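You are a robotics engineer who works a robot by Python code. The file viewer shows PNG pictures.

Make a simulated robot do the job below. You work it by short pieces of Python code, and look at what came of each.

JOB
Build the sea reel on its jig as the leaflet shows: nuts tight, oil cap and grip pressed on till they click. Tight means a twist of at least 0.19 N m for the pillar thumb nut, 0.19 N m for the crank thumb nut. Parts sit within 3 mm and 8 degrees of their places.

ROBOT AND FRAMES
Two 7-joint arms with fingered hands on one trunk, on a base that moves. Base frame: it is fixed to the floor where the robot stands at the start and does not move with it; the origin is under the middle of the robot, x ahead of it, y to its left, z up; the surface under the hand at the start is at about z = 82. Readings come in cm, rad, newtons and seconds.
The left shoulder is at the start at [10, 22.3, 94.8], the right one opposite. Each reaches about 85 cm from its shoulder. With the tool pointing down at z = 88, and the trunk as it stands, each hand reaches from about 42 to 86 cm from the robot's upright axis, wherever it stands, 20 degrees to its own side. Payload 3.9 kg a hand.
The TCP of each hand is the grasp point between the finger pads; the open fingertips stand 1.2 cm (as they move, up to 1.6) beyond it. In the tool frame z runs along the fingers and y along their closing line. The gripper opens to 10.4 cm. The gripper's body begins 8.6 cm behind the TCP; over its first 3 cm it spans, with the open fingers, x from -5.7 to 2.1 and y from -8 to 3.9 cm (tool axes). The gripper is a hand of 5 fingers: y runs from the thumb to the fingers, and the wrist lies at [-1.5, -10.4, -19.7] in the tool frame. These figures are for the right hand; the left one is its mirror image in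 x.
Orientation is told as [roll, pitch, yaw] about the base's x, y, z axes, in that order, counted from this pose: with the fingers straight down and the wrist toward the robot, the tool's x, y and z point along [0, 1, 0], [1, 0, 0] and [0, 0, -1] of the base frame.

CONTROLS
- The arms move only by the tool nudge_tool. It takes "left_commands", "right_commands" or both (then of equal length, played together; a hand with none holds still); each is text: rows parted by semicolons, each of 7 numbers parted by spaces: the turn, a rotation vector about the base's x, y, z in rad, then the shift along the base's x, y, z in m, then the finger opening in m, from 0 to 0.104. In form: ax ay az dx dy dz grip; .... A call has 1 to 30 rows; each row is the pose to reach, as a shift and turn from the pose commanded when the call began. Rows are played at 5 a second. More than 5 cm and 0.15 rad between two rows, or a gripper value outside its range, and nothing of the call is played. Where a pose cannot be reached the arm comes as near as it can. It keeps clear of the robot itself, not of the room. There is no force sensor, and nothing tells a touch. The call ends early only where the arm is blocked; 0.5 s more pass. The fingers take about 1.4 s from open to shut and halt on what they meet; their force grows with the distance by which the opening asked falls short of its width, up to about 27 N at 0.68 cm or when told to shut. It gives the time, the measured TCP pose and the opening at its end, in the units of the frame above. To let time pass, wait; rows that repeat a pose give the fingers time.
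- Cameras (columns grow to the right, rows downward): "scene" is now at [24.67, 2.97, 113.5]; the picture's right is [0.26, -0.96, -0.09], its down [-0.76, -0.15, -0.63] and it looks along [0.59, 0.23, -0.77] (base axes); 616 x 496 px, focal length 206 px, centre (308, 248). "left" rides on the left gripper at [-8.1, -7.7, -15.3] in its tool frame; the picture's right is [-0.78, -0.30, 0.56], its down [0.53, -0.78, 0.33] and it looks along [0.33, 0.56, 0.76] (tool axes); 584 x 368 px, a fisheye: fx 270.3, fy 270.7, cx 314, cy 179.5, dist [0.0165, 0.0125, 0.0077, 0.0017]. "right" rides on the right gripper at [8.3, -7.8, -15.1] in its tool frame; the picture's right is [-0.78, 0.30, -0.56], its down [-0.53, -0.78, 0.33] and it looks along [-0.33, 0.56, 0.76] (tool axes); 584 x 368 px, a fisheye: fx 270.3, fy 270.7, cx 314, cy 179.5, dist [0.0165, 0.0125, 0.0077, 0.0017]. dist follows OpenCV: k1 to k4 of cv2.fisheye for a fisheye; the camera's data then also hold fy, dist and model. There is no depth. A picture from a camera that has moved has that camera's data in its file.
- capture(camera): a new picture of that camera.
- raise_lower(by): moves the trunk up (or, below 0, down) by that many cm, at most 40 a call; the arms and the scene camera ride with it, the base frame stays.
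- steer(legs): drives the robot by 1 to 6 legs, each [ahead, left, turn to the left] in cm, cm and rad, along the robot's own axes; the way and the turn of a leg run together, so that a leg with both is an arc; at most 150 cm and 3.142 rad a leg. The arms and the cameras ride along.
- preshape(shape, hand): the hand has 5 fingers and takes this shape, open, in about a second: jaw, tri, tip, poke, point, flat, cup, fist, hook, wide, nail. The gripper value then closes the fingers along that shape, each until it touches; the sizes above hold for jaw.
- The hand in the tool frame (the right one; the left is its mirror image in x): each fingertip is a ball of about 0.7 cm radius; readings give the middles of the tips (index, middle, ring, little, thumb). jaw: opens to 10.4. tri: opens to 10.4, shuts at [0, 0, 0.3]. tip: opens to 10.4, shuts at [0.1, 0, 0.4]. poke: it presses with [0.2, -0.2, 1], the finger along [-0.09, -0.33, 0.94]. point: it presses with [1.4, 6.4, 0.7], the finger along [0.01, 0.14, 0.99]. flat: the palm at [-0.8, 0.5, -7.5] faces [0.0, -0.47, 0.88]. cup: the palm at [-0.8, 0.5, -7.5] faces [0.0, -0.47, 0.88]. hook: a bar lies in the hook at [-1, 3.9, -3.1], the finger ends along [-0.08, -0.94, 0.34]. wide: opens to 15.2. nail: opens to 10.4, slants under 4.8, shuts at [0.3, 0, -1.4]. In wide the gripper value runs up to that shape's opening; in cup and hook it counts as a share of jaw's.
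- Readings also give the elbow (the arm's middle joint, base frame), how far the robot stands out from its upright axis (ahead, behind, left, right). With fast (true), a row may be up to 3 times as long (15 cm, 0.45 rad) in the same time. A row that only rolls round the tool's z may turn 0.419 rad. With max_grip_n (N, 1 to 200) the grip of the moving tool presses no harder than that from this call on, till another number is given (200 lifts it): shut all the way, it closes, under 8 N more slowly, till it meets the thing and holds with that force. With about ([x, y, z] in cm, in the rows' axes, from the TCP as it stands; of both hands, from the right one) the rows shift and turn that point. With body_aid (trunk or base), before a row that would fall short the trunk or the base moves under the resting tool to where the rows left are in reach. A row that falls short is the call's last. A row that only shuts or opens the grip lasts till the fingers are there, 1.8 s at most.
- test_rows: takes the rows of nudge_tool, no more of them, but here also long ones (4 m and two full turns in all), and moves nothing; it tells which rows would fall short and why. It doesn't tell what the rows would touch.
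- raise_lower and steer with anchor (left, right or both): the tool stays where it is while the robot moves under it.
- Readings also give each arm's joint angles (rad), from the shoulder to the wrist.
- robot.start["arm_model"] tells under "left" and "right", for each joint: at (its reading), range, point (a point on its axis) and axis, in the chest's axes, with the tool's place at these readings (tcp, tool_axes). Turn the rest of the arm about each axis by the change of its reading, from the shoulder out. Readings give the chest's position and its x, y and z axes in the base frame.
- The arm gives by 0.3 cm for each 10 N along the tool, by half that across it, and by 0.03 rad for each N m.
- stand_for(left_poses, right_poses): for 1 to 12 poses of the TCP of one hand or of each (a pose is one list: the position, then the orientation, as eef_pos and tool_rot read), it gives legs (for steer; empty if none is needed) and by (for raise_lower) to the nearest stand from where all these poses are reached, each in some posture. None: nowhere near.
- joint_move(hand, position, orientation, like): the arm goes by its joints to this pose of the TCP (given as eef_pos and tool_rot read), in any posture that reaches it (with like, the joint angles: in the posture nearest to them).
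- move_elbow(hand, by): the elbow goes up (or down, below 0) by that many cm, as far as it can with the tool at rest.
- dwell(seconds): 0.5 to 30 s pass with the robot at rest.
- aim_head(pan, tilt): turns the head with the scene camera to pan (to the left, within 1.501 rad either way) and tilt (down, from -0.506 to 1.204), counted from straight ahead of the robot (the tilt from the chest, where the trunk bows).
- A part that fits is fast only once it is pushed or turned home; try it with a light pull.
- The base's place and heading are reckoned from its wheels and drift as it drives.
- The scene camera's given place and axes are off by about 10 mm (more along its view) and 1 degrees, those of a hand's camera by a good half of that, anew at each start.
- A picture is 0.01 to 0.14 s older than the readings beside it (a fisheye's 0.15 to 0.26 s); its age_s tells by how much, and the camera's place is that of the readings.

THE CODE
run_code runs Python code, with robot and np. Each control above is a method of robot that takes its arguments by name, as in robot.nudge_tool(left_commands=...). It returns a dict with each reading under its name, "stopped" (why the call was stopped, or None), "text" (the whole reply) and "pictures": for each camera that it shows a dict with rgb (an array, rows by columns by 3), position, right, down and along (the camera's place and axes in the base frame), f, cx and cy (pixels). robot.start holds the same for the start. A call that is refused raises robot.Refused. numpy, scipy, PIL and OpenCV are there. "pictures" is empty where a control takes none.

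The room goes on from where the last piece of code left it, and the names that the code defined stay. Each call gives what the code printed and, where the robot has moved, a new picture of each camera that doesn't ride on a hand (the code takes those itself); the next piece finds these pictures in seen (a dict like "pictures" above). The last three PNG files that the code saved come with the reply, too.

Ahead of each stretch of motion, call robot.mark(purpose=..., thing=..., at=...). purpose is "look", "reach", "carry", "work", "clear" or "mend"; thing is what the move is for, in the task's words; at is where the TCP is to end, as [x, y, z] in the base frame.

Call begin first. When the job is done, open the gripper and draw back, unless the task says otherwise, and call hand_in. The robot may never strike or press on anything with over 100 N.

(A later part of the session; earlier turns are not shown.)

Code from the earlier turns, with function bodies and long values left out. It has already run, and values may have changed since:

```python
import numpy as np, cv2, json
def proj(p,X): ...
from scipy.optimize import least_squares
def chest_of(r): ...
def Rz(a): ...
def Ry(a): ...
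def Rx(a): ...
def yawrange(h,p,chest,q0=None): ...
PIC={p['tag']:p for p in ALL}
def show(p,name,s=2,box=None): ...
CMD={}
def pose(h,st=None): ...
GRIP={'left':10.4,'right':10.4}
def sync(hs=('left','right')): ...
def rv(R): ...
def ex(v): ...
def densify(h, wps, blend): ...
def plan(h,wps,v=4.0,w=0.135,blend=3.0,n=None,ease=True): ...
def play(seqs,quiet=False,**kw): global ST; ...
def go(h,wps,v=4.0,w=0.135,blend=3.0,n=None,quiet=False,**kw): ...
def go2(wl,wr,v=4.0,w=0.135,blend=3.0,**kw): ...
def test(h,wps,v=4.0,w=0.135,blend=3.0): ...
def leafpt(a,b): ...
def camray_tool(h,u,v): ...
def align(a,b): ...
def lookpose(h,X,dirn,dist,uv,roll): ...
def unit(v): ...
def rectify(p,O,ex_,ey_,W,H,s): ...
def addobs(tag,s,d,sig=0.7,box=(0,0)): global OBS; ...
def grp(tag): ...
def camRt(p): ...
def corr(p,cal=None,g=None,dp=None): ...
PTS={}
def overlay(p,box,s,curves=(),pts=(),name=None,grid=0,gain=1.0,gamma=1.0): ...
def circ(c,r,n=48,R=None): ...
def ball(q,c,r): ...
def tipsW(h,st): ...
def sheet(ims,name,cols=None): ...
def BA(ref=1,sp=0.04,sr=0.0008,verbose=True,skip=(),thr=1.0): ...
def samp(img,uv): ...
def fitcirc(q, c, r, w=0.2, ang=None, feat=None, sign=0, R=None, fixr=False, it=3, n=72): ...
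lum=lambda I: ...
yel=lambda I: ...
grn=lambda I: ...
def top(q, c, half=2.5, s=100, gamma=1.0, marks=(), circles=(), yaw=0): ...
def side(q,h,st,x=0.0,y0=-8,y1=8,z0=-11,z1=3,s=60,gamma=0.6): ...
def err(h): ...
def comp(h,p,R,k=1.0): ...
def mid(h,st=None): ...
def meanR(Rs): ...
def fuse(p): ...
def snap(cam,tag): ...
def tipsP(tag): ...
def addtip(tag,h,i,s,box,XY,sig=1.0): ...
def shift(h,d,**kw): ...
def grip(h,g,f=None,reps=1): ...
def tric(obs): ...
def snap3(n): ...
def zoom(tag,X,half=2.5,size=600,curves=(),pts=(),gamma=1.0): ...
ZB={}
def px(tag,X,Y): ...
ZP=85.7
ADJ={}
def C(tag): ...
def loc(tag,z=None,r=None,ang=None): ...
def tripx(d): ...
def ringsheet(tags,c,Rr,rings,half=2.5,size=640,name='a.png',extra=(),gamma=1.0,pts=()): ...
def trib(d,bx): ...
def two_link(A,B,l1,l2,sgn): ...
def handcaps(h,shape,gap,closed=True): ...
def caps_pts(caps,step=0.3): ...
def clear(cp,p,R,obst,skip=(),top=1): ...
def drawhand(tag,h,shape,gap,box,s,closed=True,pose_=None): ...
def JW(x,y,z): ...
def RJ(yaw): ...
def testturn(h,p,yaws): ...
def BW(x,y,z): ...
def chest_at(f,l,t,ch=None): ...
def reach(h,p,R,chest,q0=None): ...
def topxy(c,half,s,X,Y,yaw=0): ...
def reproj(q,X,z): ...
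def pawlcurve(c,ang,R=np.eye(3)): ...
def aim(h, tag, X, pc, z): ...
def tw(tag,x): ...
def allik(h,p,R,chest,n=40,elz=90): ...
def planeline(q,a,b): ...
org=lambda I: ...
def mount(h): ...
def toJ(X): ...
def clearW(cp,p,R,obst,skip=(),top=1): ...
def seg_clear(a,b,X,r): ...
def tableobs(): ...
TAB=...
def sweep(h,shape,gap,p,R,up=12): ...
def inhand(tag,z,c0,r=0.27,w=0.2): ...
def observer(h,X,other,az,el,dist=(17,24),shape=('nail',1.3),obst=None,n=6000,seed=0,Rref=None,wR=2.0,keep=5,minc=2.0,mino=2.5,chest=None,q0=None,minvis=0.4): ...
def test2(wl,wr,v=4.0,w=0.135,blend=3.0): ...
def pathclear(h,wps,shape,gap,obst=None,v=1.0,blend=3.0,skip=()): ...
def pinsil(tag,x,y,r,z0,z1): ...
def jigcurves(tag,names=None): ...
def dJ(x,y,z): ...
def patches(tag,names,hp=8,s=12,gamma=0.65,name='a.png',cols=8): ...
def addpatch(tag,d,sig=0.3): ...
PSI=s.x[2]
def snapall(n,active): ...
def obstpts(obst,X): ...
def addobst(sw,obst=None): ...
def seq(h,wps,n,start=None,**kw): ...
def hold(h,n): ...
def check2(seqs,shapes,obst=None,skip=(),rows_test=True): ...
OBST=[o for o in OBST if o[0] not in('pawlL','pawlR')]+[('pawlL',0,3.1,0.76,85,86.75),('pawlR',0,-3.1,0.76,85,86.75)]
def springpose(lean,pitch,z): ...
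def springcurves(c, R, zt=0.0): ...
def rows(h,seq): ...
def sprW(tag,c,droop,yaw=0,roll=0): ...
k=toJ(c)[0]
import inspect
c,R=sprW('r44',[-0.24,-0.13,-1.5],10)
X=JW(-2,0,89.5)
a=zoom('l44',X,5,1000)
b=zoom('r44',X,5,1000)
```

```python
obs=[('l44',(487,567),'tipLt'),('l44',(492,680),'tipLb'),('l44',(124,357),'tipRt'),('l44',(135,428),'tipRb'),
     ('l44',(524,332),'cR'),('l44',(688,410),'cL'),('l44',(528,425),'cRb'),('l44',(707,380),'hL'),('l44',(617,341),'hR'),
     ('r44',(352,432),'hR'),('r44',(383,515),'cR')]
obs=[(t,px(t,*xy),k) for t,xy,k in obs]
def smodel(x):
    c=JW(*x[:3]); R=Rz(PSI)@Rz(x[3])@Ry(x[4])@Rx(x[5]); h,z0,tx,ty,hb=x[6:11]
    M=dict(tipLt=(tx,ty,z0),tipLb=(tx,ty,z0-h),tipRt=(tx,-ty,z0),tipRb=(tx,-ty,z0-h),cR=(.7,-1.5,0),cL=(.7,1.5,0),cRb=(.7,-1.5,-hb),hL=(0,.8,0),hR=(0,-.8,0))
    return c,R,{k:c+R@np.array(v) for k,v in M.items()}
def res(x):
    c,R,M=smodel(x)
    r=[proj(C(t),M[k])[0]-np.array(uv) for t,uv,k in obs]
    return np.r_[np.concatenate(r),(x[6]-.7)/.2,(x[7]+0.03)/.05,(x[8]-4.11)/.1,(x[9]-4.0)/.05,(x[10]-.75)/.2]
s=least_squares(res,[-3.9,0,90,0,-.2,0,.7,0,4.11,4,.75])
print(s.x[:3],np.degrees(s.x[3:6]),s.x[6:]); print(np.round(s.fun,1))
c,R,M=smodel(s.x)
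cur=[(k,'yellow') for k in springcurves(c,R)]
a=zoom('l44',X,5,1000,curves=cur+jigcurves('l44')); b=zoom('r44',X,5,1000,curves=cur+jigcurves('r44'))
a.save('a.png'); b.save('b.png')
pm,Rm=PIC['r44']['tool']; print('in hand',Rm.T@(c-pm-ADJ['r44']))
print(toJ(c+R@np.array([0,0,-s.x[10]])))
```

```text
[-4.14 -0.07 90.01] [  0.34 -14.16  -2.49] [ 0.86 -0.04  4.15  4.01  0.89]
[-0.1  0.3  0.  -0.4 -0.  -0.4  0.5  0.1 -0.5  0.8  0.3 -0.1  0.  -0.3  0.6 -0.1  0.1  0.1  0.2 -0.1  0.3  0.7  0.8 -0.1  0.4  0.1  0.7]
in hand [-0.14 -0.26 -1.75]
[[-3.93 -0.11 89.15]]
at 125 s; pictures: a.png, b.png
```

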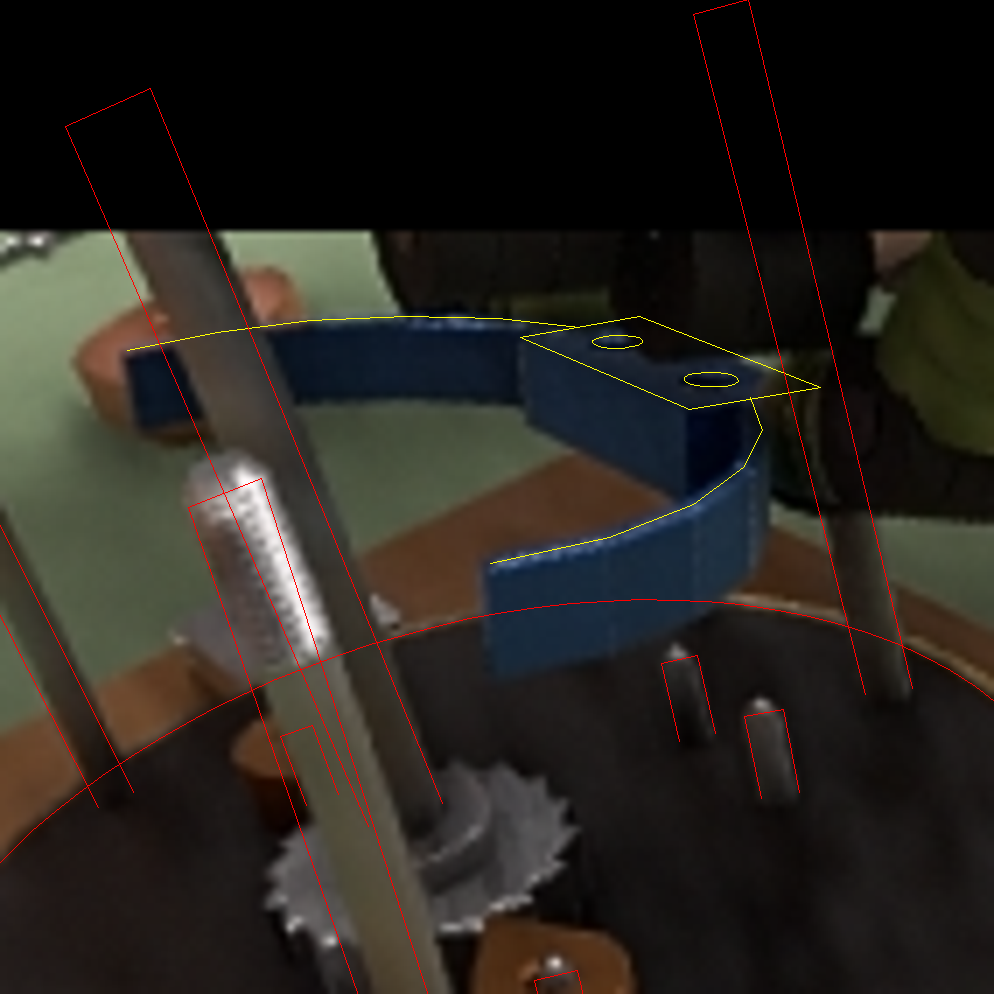

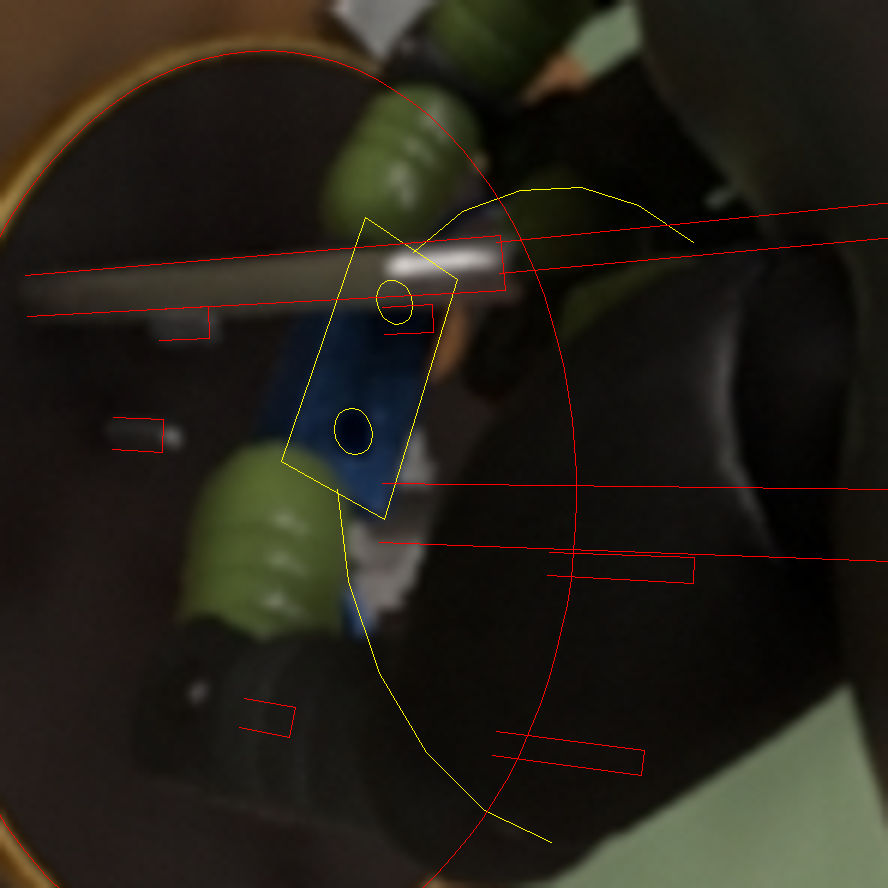

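```python
SX=s.x.copy()
d=Rz(PSI)@np.array([0.11,0.09,-1.95])
tgt=CMD['right'][0]+d
robot.mark(purpose='carry',thing='spring',at=list(map(float,tgt-[0,0,0.9])))
go('right',[(tgt,)],v=0.9)
snapall(45,'right'); loc('l45'); loc('r45')
SX2=SX.copy(); SX2[:3]+=[.11,.09,-1.95]
c,R,M=smodel(SX2)
cur=[(k,'yellow') for k in springcurves(c,R)]
X=JW(-2,0,87.5)
a=zoom('l45',X,5,1000,curves=cur+jigcurves('l45')); b=zoom('r45',X,5,1000,curves=cur+jigcurves('r45'))
a.save('a.png'); b.save('b.png')
```

```text
right t=125.7 pos [33.45 32.94 86.42] err [-0.03  0.03 -0.1 ] rerr [-0.22  0.11 -0.16] gap 2.49
l45 adj [ 0.13 -0.12  0.  ] r 6.60 rms 0.024 n 146
r45 adj [0.13 0.03 0.  ] r 6.54 rms 0.012 n 117
at 126 s; pictures: scene, a.png, b.png
```

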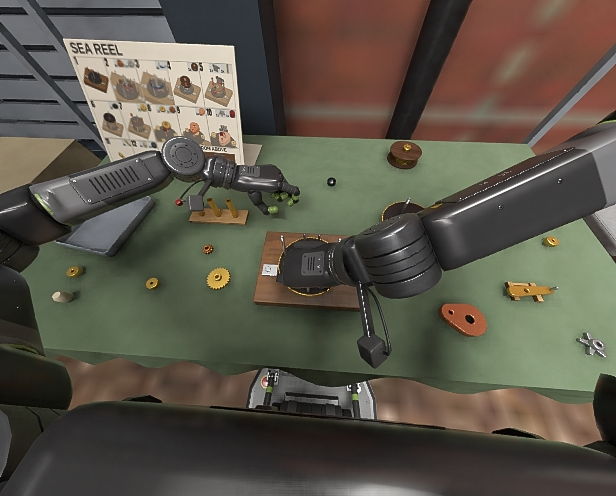

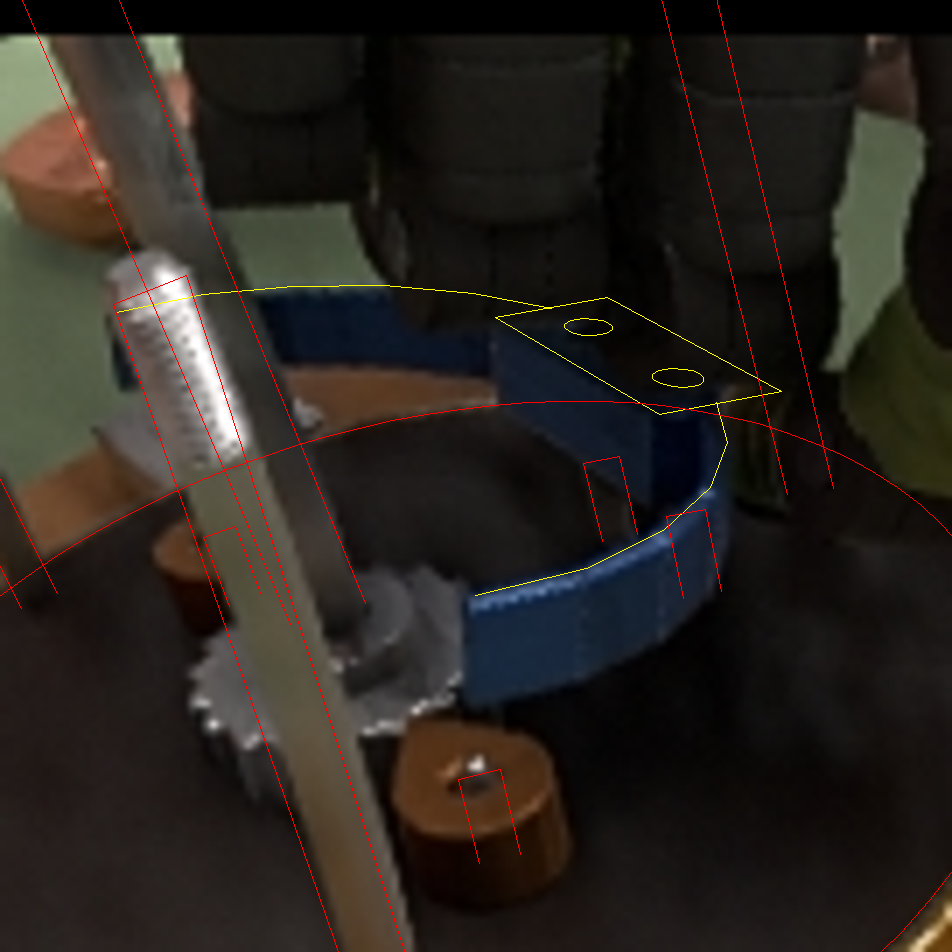

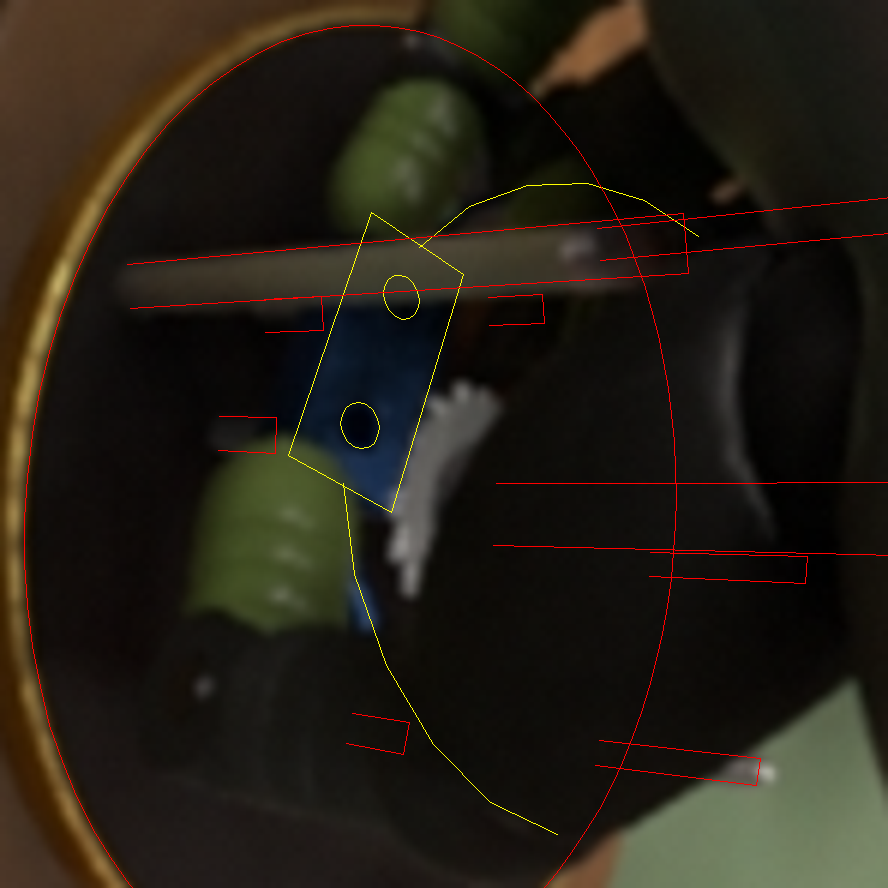

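```python
go('right',[(CMD['right'][0]+[0,0,-0.9],)],v=0.45)
snapall(46,'right'); loc('l46'); loc('r46')
SX3=SX2.copy(); SX3[2]-=0.9
c,R,M=smodel(SX3)
cur=[(k,'yellow') for k in springcurves(c,R)]
X=JW(-2,0,87)
a=zoom('l46',X,5,1000,curves=cur+jigcurves('l46'),gamma=.7); b=zoom('r46',X,5,1000,curves=cur+jigcurves('r46'),gamma=.7)
a.save('a.png'); b.save('b.png')
```

```text
right t=126.8 pos [33.53 32.89 85.65] err [ 0.05 -0.02  0.03] rerr [-0.09  0.01 -0.22] gap 2.5
l46 adj [ 0.16 -0.09  0.  ] r 6.62 rms 0.017 n 127
r46 adj [-0.06  0.01  0.  ] r 6.60 rms 0.011 n 115
at 127 s; pictures: scene, a.png, b.png
```

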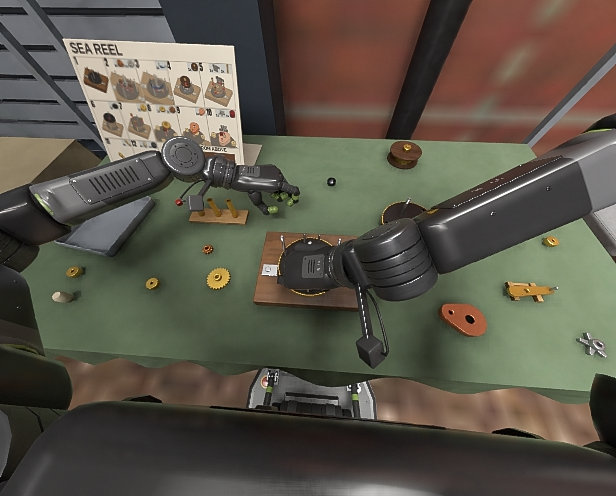

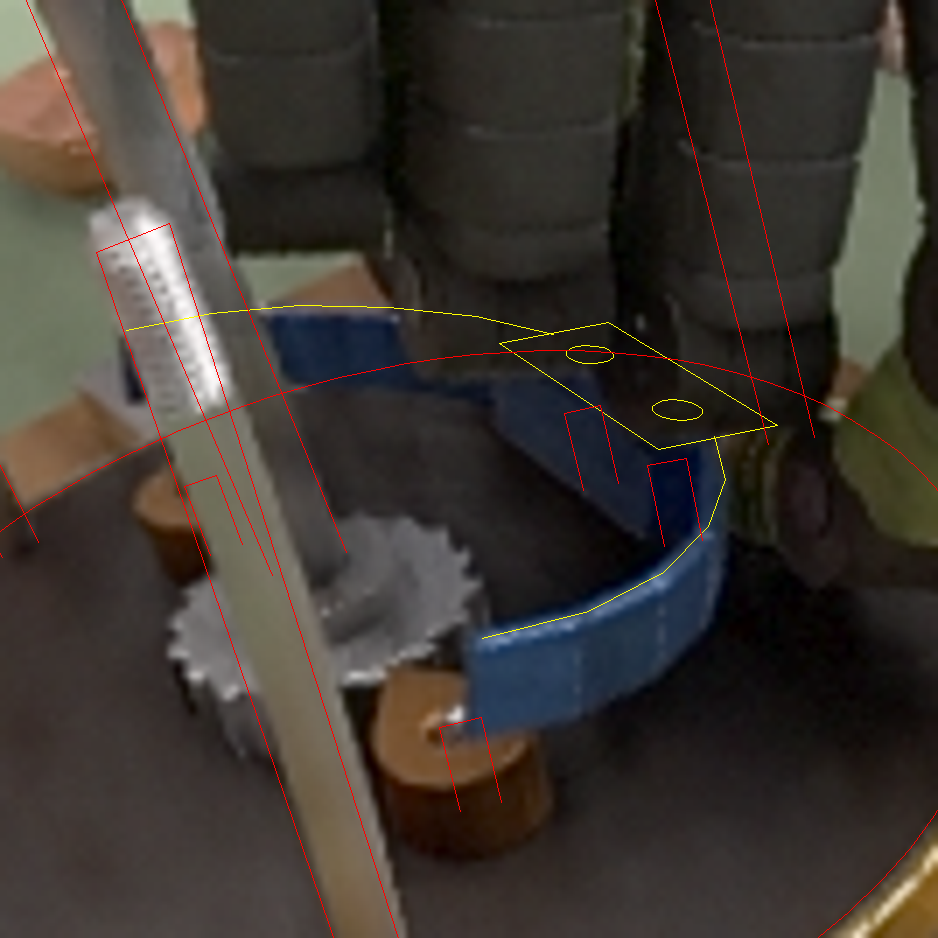

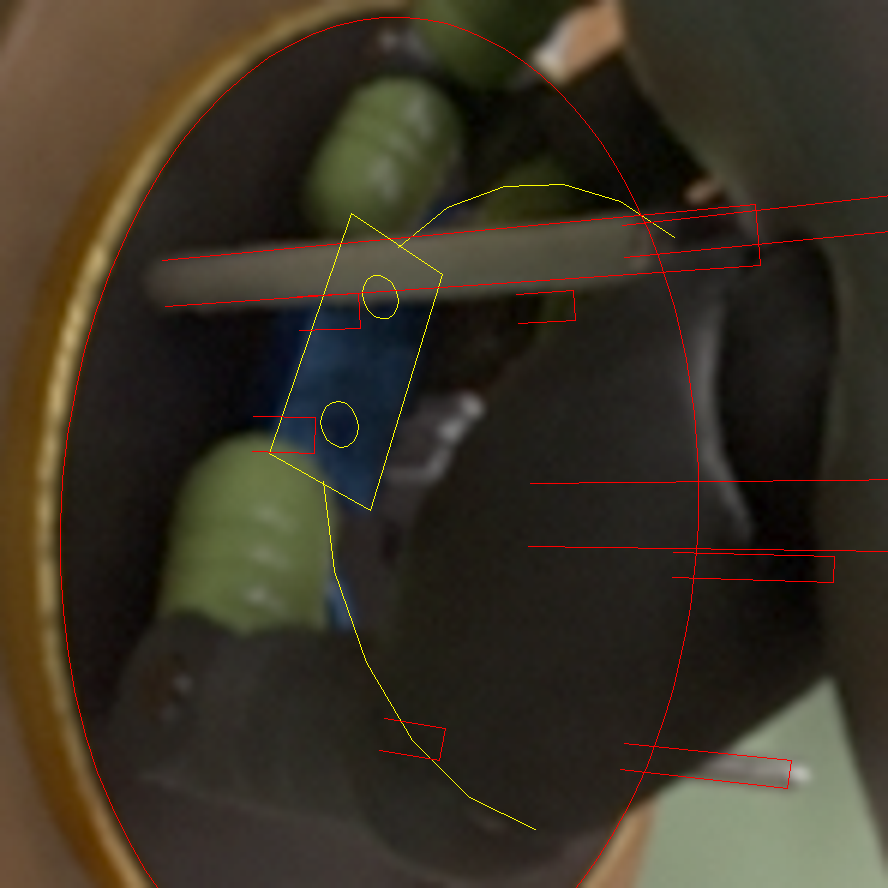

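```python
print(OBST)
p,R=CMD['right']
for g in (2.5,3.9,4.5):
    cp=caps_pts(handcaps('right','nail',g))
    for dz in (-0.3,0,1,2,4,6,8):
        print(g,dz,clearW(cp,p+[0,0,dz],R,OBST))
```

```text
[('spindle', 0, 0, 0.4, 85, 94.5), ('stL', 2, 5.45, 0.3, 85, 93), ('stR', 2, -5.45, 0.3, 85, 93), ('stF', -5.8, 0, 0.3, 85, 93), ('fL', 5.58, 1.6, 0.2, 85, 88.6), ('fR', 5.58, -1.6, 0.2, 85, 88.6), ('sgL', -3.8, 0.8, 0.2, 85, 86.7), ('sgR', -3.8, -0.8, 0.2, 85, 86.7), ('ratch', 0, 0, 1.6, 85, 86.45), ('plate', 0, 0, 6.8, 80, 85.7), ('board', 0, 0, 13, 80, 84.75), ('pawlL', 0, 3.1, 0.76, 85, 86.75), ('pawlR', 0, -3.1, 0.76, 85, 86.75)]
2.5 -0.3 [(-0.24, 'stF', 'palm')]
2.5 0 [(-0.04, 'stF', 'palm')]
2.5 1 [(0.23, 'stF', 'mtip')]
2.5 2 [(0.28, 'stF', 'mtip')]
2.5 4 [(0.81, 'stF', 'mmid')]
2.5 6 [(1.23, 'stF', 'ttip')]
2.5 8 [(2.08, 'stF', 'ttip')]
3.9 -0.3 [(-0.24, 'stF', 'palm')]
3.9 0 [(-0.04, 'stF', 'palm')]
3.9 1 [(0.23, 'stF', 'mtip')]
3.9 2 [(0.28, 'stF', 'mtip')]
3.9 4 [(0.81, 'stF', 'mmid')]
3.9 6 [(1.85, 'stF', 'ttip')]
3.9 8 [(2.56, 'stF', 'ttip')]
4.5 -0.3 [(-0.24, 'stF', 'palm')]
4.5 0 [(-0.04, 'stF', 'palm')]
4.5 1 [(0.23, 'stF', 'mtip')]
4.5 2 [(0.28, 'stF', 'mtip')]
4.5 4 [(0.81, 'stF', 'mmid')]
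4.5 6 [(2.12, 'stF', 'ttip')]
4.5 8 [(2.78, 'stF', 'ttip')]
at 127 s; pictures: none, as the robot has not moved
```

```python
robot.mark(purpose='clear',thing='spring',at=list(map(float,CMD['right'][0]+[0,0,9])))
grip('right',3.9)
snapall(47,'right'); loc('l47'); loc('r47')
c=JW(-3.8,0,ZP+0.89); R=Rz(PSI)
cur=[(k,'yellow') for k in springcurves(c,R)]
X=JW(-2,0,86.5)
a=zoom('l47',X,5.5,1000,curves=cur,gamma=.7); b=zoom('r47',X,5,1000,curves=cur,gamma=.7)
a.save('a.png'); b.save('b.png')
```

```text
right t=128.4 pos [33.49 32.87 85.62] err [ 0.01 -0.04 -0.  ] rerr [-0.09  0.01 -0.22] gap 3.79
tips [0.07, 2.6, -1.4] [0.03, -2.74, -1.49]
l47 adj [ 0.12 -0.13  0.  ] r 6.59 rms 0.023 n 130
r47 adj [-0.14 -0.05  0.  ] r 6.63 rms 0.012 n 113
at 128 s; pictures: scene, a.png, b.png
```

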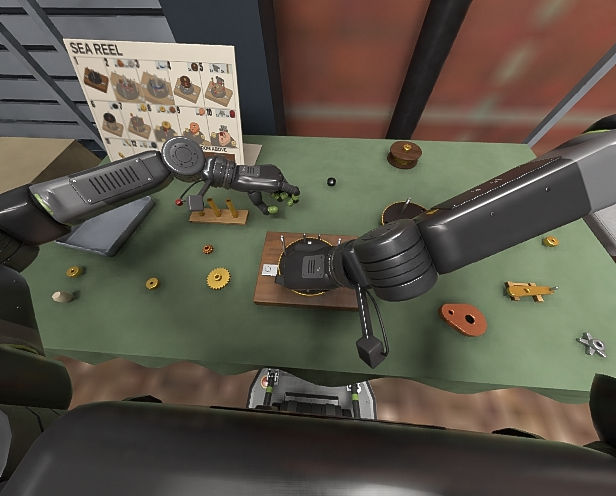

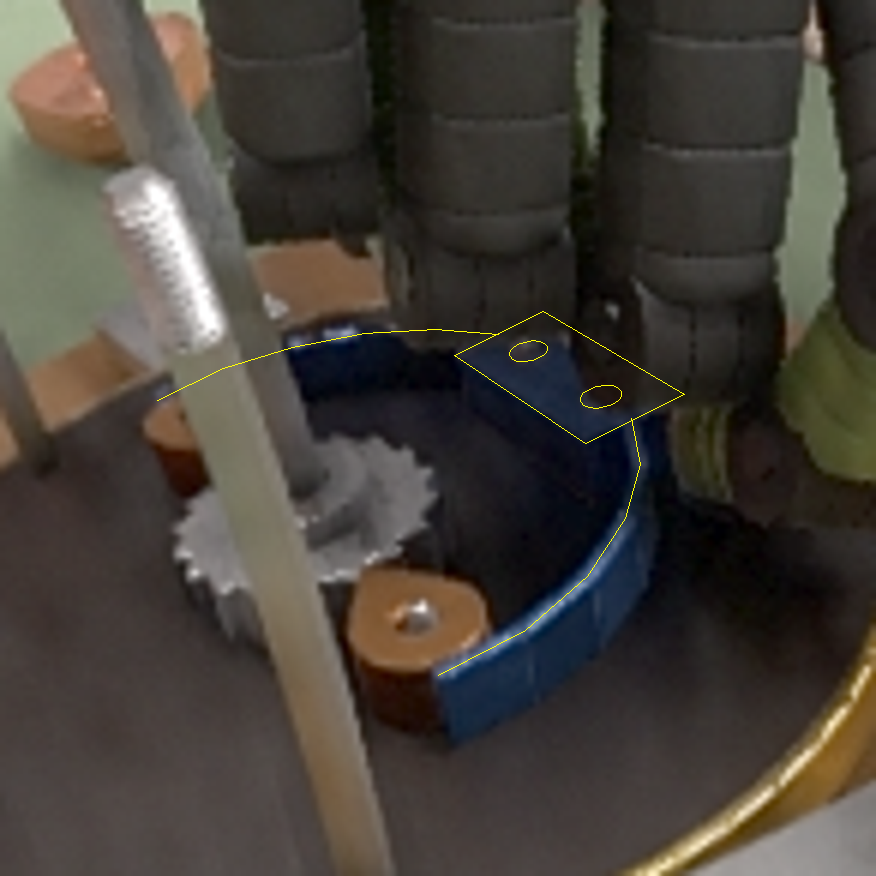

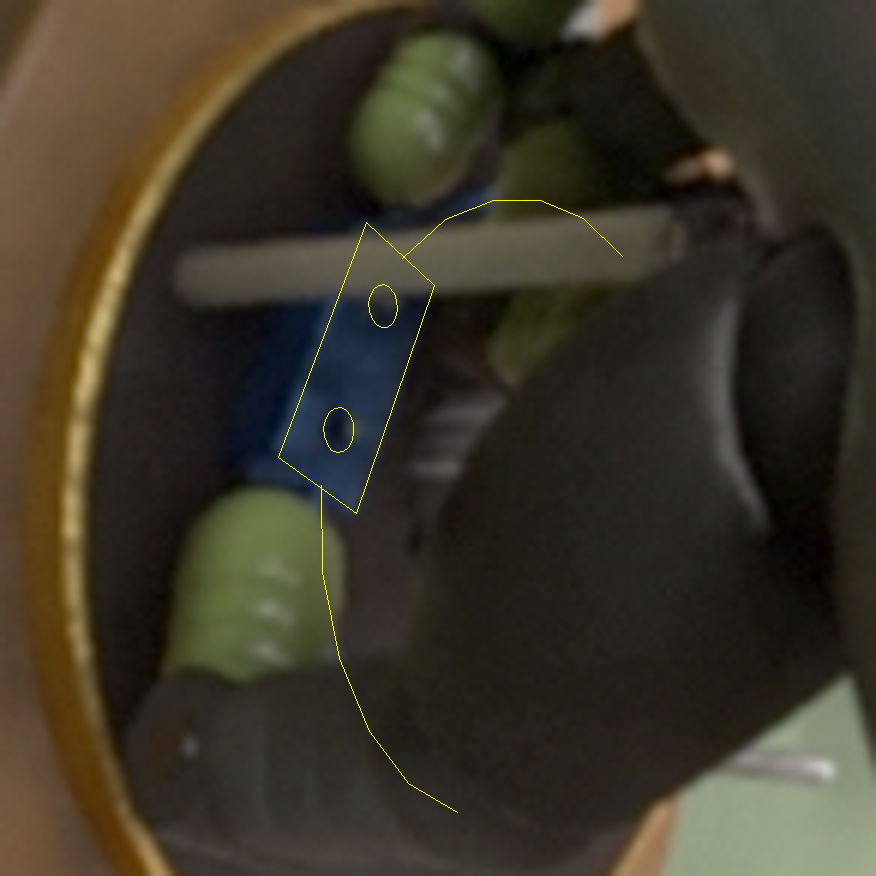

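```python
print(PTS)
print(TAB)
Xs=np.array([81.7,13.5,85])
cands=[]
for t,p in PIC.items():
    try:
        q=C(t); uv=proj(q,Xs)[0]; d=np.linalg.norm(q['position']-Xs)
        if (Xs-q['position'])@q['along']>0 and 10<uv[0]<q['rgb'].shape[1]-10 and 10<uv[1]<q['rgb'].shape[0]-10: cands.append((round(d,1),t,np.round(uv),grp(t)))
    except Exception as e: pass
cands.sort(key=lambda a:a[0]); print(cands[:20])
ims=[zoom(t,Xs,7,500) for d,t,uv,g in cands[:6]]
sheet(ims,'a.png',3)
show(PIC['l2'],'b.png',3)
```

```text
{'crk': array([ 42.61, -11.39,  83.69]), 'cvB': array([33.88,  0.7 , 83.47]), 'cvS': array([34.38,  4.12, 83.5 ]), 'gear': array([30.79, 52.88, 83.53]), 'jBL': array([43.76, 45.58, 84.82]), 'jBR': array([47.37, 24.14, 84.73]), 'jFL': array([27.2 , 42.75, 84.75]), 'jFR': array([30.83, 21.38, 84.7 ]), 'lBR': array([59.74, 58.02, 82.55]), 'lTL': array([ 70.83, 101.15, 108.6 ]), 'lTR': array([ 74.66,  59.37, 108.44]), 'lback': array([78.77, 59.95, 82.29]), 'nutB': array([26.18, 66.23, 83.26]), 'nutC': array([ 57.54, -21.03,  83.39]), 'p1': array([47.7 , 55.97, 88.71]), 'p2': array([46.97, 60.42, 88.7 ]), 'p3': array([46.22, 64.86, 88.69]), 'pc': array([54.98, 12.18, 84.03]), 'ph1': array([59.7 ,  8.77, 83.95]), 'ph2': array([53.59, 17.77, 83.94]), 'ph3': array([50.2 ,  8.87, 83.98]), 'pin': array([37.06, 58.71, 82.96]), 'pw1': array([83.25, 32.  , 82.61]), 'pw2': array([86.02, 25.83, 82.67]), 'ratch': array([52.68, 64.41, 83.  ]), 'rkBL': array([47.96, 68.16, 82.44]), 'rkBR': array([50.32, 53.43, 82.87]), 'rkFL': array([43.59, 67.43, 82.94]), 'rkFR': array([46.07, 52.69, 82.82]), 'sp': array([37.27, 33.49, 94.54]), 'spool': array([81.74, 13.66, 86.29]), 'spool2': array([59.69, -9.44, 86.24]), 'star': array([ 34.5 , -21.41,  83.74]), 'boltL': array([34.09, 41.87,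 85.91]), 'boltR': array([36.99, 24.54, 85.92]), 'cL1': array([35.1 , 43.26, 85.52]), 'cL2': array([32.69, 42.83, 85.5 ]), 'cL3': array([33.22, 39.72, 85.53]), 'cR1': array([38.35, 23.57, 85.56]), 'cR2': array([35.95, 23.14, 85.51]), 'cR3': array([35.43, 26.27, 85.52]), 'fL': array([42.52, 35.96, 88.61]), 'fR': array([43.04, 32.83, 88.62]), 'pwL': array([36.76, 36.56, 86.77]), 'pwR': array([37.76, 30.45, 86.75]), 'sgL': array([33.39, 33.67, 86.76]), 'sgR': array([33.66, 32.1 , 86.76]), 'stF': array([31.56, 32.55, 93.01]), 'stL': array([38.32, 39.19, 92.93]), 'stR': array([40.12, 28.44, 93.01])}
{'plate': ((55, 12), 7, 88.5), 'cover': ((34, 1.5), 5, 83.6), 'spool': ((81.7, 13.4), 5, 86.5), 'spool2': ((59.6, -9.6), 5, 86.5), 'p1': ((47.7, 55.7), 1, 89), 'p2': ((47, 60.2), 1, 89), 'p3': ((46.3, 64.6), 1, 89), 'gear': ((30.8, 52.7), 3, 83.6), 'pin': ((37.1, 58.5), 1.3, 83.1), 'crank': ((42.5, -13), 6, 86), 'foot': ((64, -23), 4, 88.5), 'bn': ((67, 34), 1.5, 83.6)}
[(np.float64(12.2), 'l21', array([546., 142.]), 2), (np.float64(12.2), 'l22', array([547., 143.]), 2), (np.float64(13.3), 'l20', array([537., 160.]), 2), (np.float64(14.9), 'l23', array([536., 169.]), 2), (np.float64(17.3), 'l19', array([517., 177.]), 2), (np.float64(30.4), 'r41', array([455., 191.]), 4), (np.float64(30.5), 'r40', array([456., 192.]), 4), (np.float64(31.3), 'r26', array([460., 198.]), 3), (np.float64(31.3), 'r27', array([460., 198.]), 3), (np.float64(31.6), 'r39', array([436., 200.]), 4), (np.float64(31.7), 'r42', array([432., 200.]), 4), (np.float64(32.1), 'r25', array([447., 204.]), 3), (np.float64(32.7), 'r28', array([437., 206.]), 3), (np.float64(44.9), 'r29', array([373., 225.]), 4), (np.float64(57.9), 'l38', array([234., 145.]), 4), (np.float64(57.9), 'l43', array([233., 145.]), 4), (np.float64(57.9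), 'l44', array([233., 145.]), 4), (np.float64(57.9), 'l45', array([233., 145.]), 4), (np.float64(57.9), 'l46', array([233., 144.]), 4), (np.float64(57.9), 'l47', array([233., 145.]), 4)]
at 128 s; pictures: a.png, b.png
```

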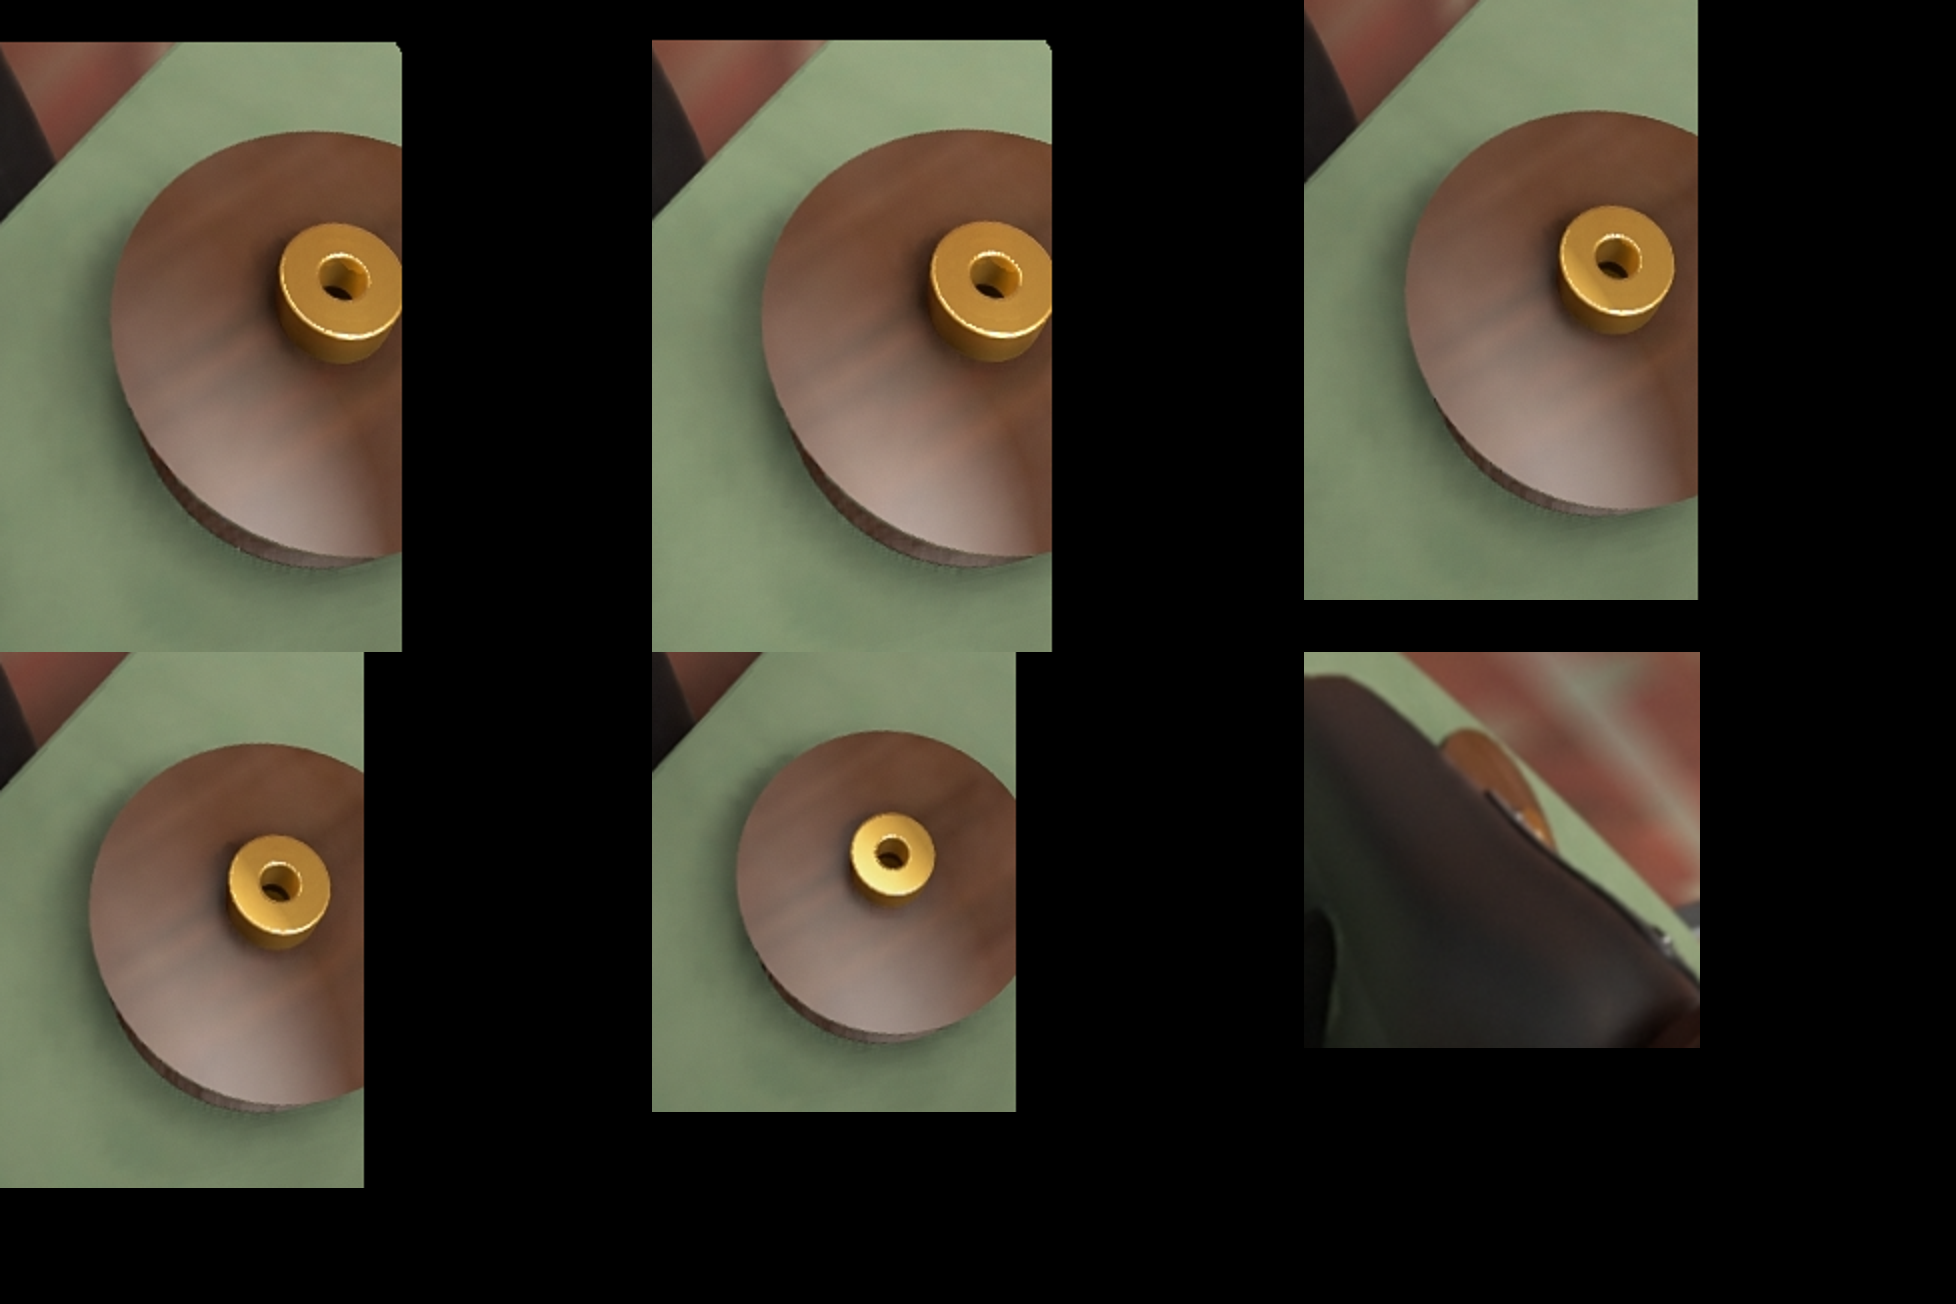

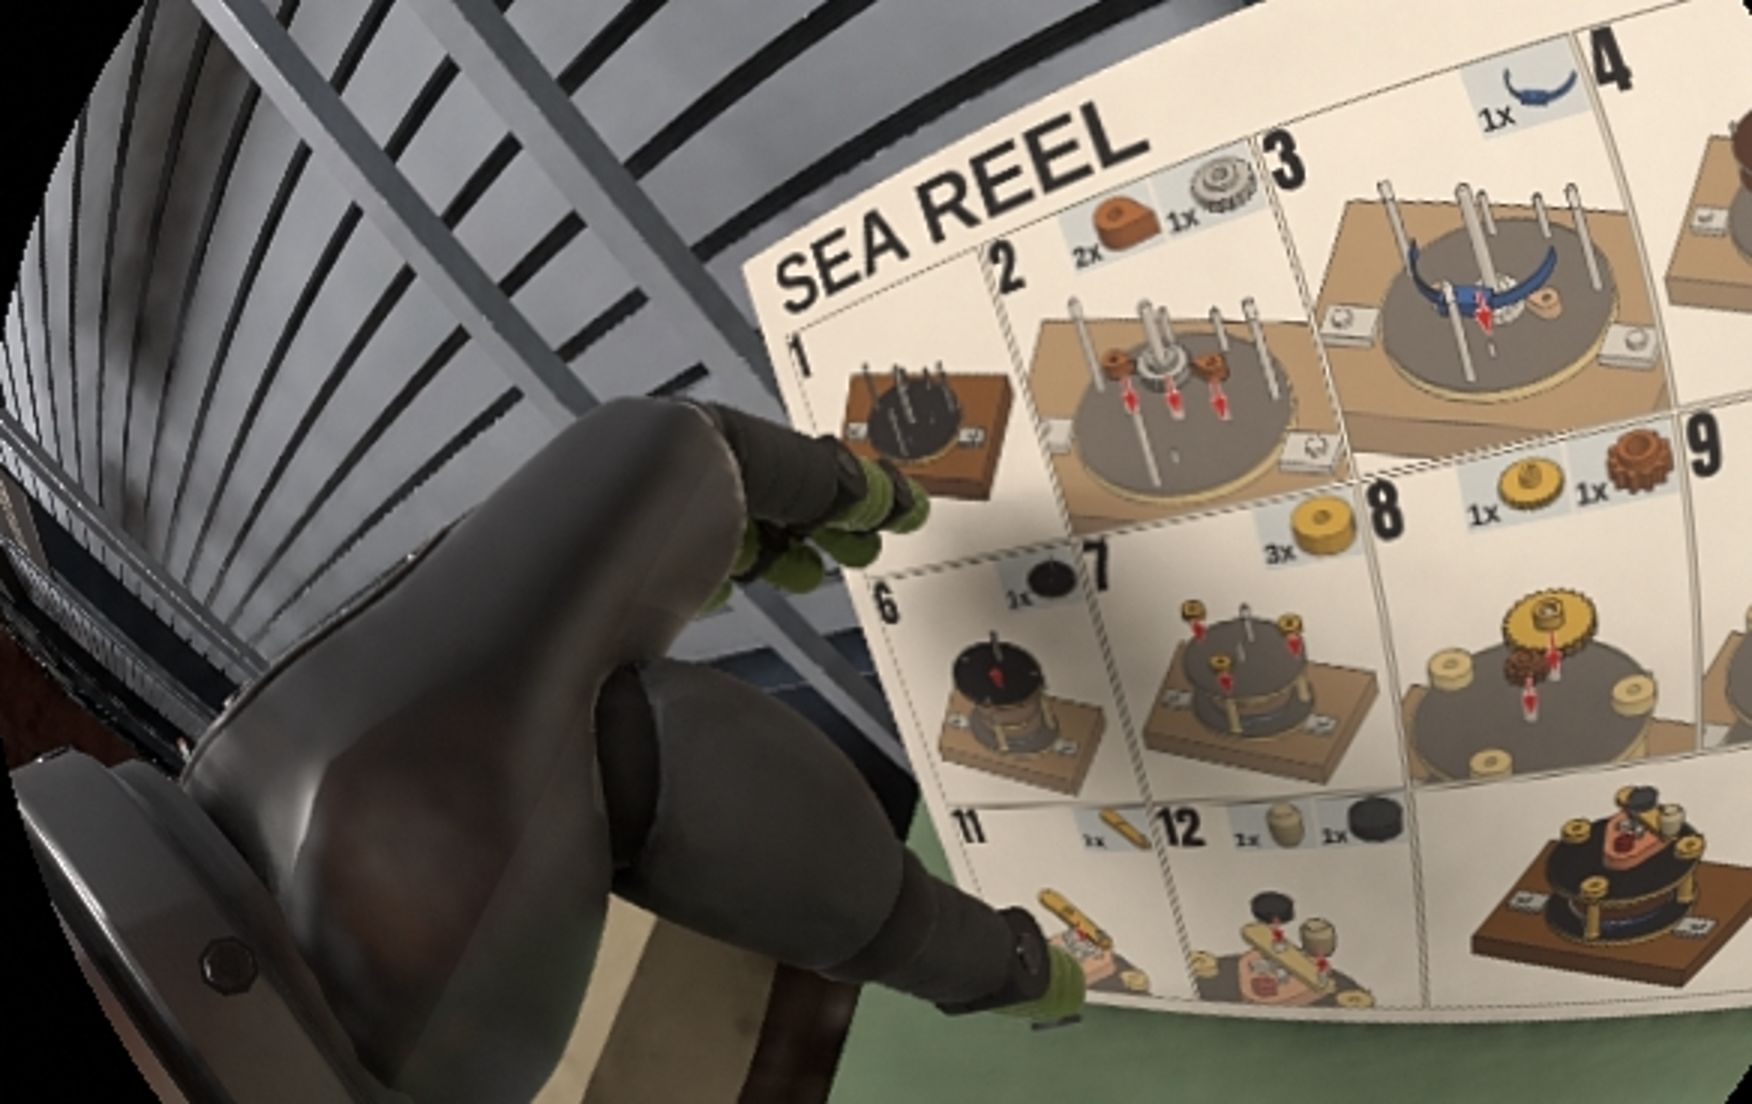

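```python
for t in ['l19','l23','l20']:
    q=C(t)
    for z in (86.3,):
        c,r,e,E=fitcirc(q,[81.74,13.66,z],1.1,0.3); print(t,'hub',c,round(r,2),round(e,3),len(E))
        c2,r,e,E=fitcirc(q,c,0.45,0.2); print(t,'hole',c2,round(r,2),round(e,3),len(E))
    for z in (85.0,85.3,85.6):
        c3,r,e,E=fitcirc(q,[c[0],c[1],z],4.4,0.6,feat=grn,sign=1); print(t,'flange',c3,round(r,2),round(e,3),len(E))
Xs=np.array([81.74,13.66,86.29])
def spoolcurves(c,R=np.eye(3),rh=1.1,hh=1.0,rf=4.4,H=4.25):
    # c: hub top centre
    return [circ(c,rh,40,R),circ(c,0.45,20,R),circ(c-R[:,2]*hh,rh,40,R),circ(c-R[:,2]*hh,rf,60,R),circ(c-R[:,2]*H,rf,60,R)]
ims=[zoom(t,Xs-[0,0,1.5],6,600,curves=[(k,'cyan') for k in spoolcurves(Xs)]) for t in ['l19','l23','l47','s47','r29']]
sheet(ims,'a.png',3)
show(PIC['l3'],'b.png',3)
```

```text
l19 hub [81.64 13.41 86.3 ] 0.82 0.082 60
l19 hole [81.74 13.32 86.3 ] 0.28 0.041 70
l19 flange [81.93 13.06 85.  ] 4.76 0.018 61
l19 flange [81.86 13.16 85.3 ] 4.67 0.018 61
l19 flange [81.79 13.27 85.6 ] 4.58 0.018 61
l23 hub [81.7  13.47 86.3 ] 0.83 0.067 59
l23 hole [81.75 13.57 86.3 ] 0.4 0.038 61
l23 flange [81.92 13.12 85.  ] 4.92 0.044 53
l23 flange [81.94 13.23 85.3 ] 4.75 0.019 53
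l23 flange [81.88 13.36 85.6 ] 4.64 0.02 53
l20 hub [81.68 13.53 86.3 ] 0.83 0.064 57
l20 hole [81.7  13.65 86.3 ] 0.38 0.02 65
l20 flange [81.84 13.06 85.  ] 4.97 0.044 37
l20 flange [81.89 13.28 85.3 ] 4.71 0.017 51
l20 flange [81.82 13.42 85.6 ] 4.59 0.016 52
at 128 s; pictures: a.png, b.png
```

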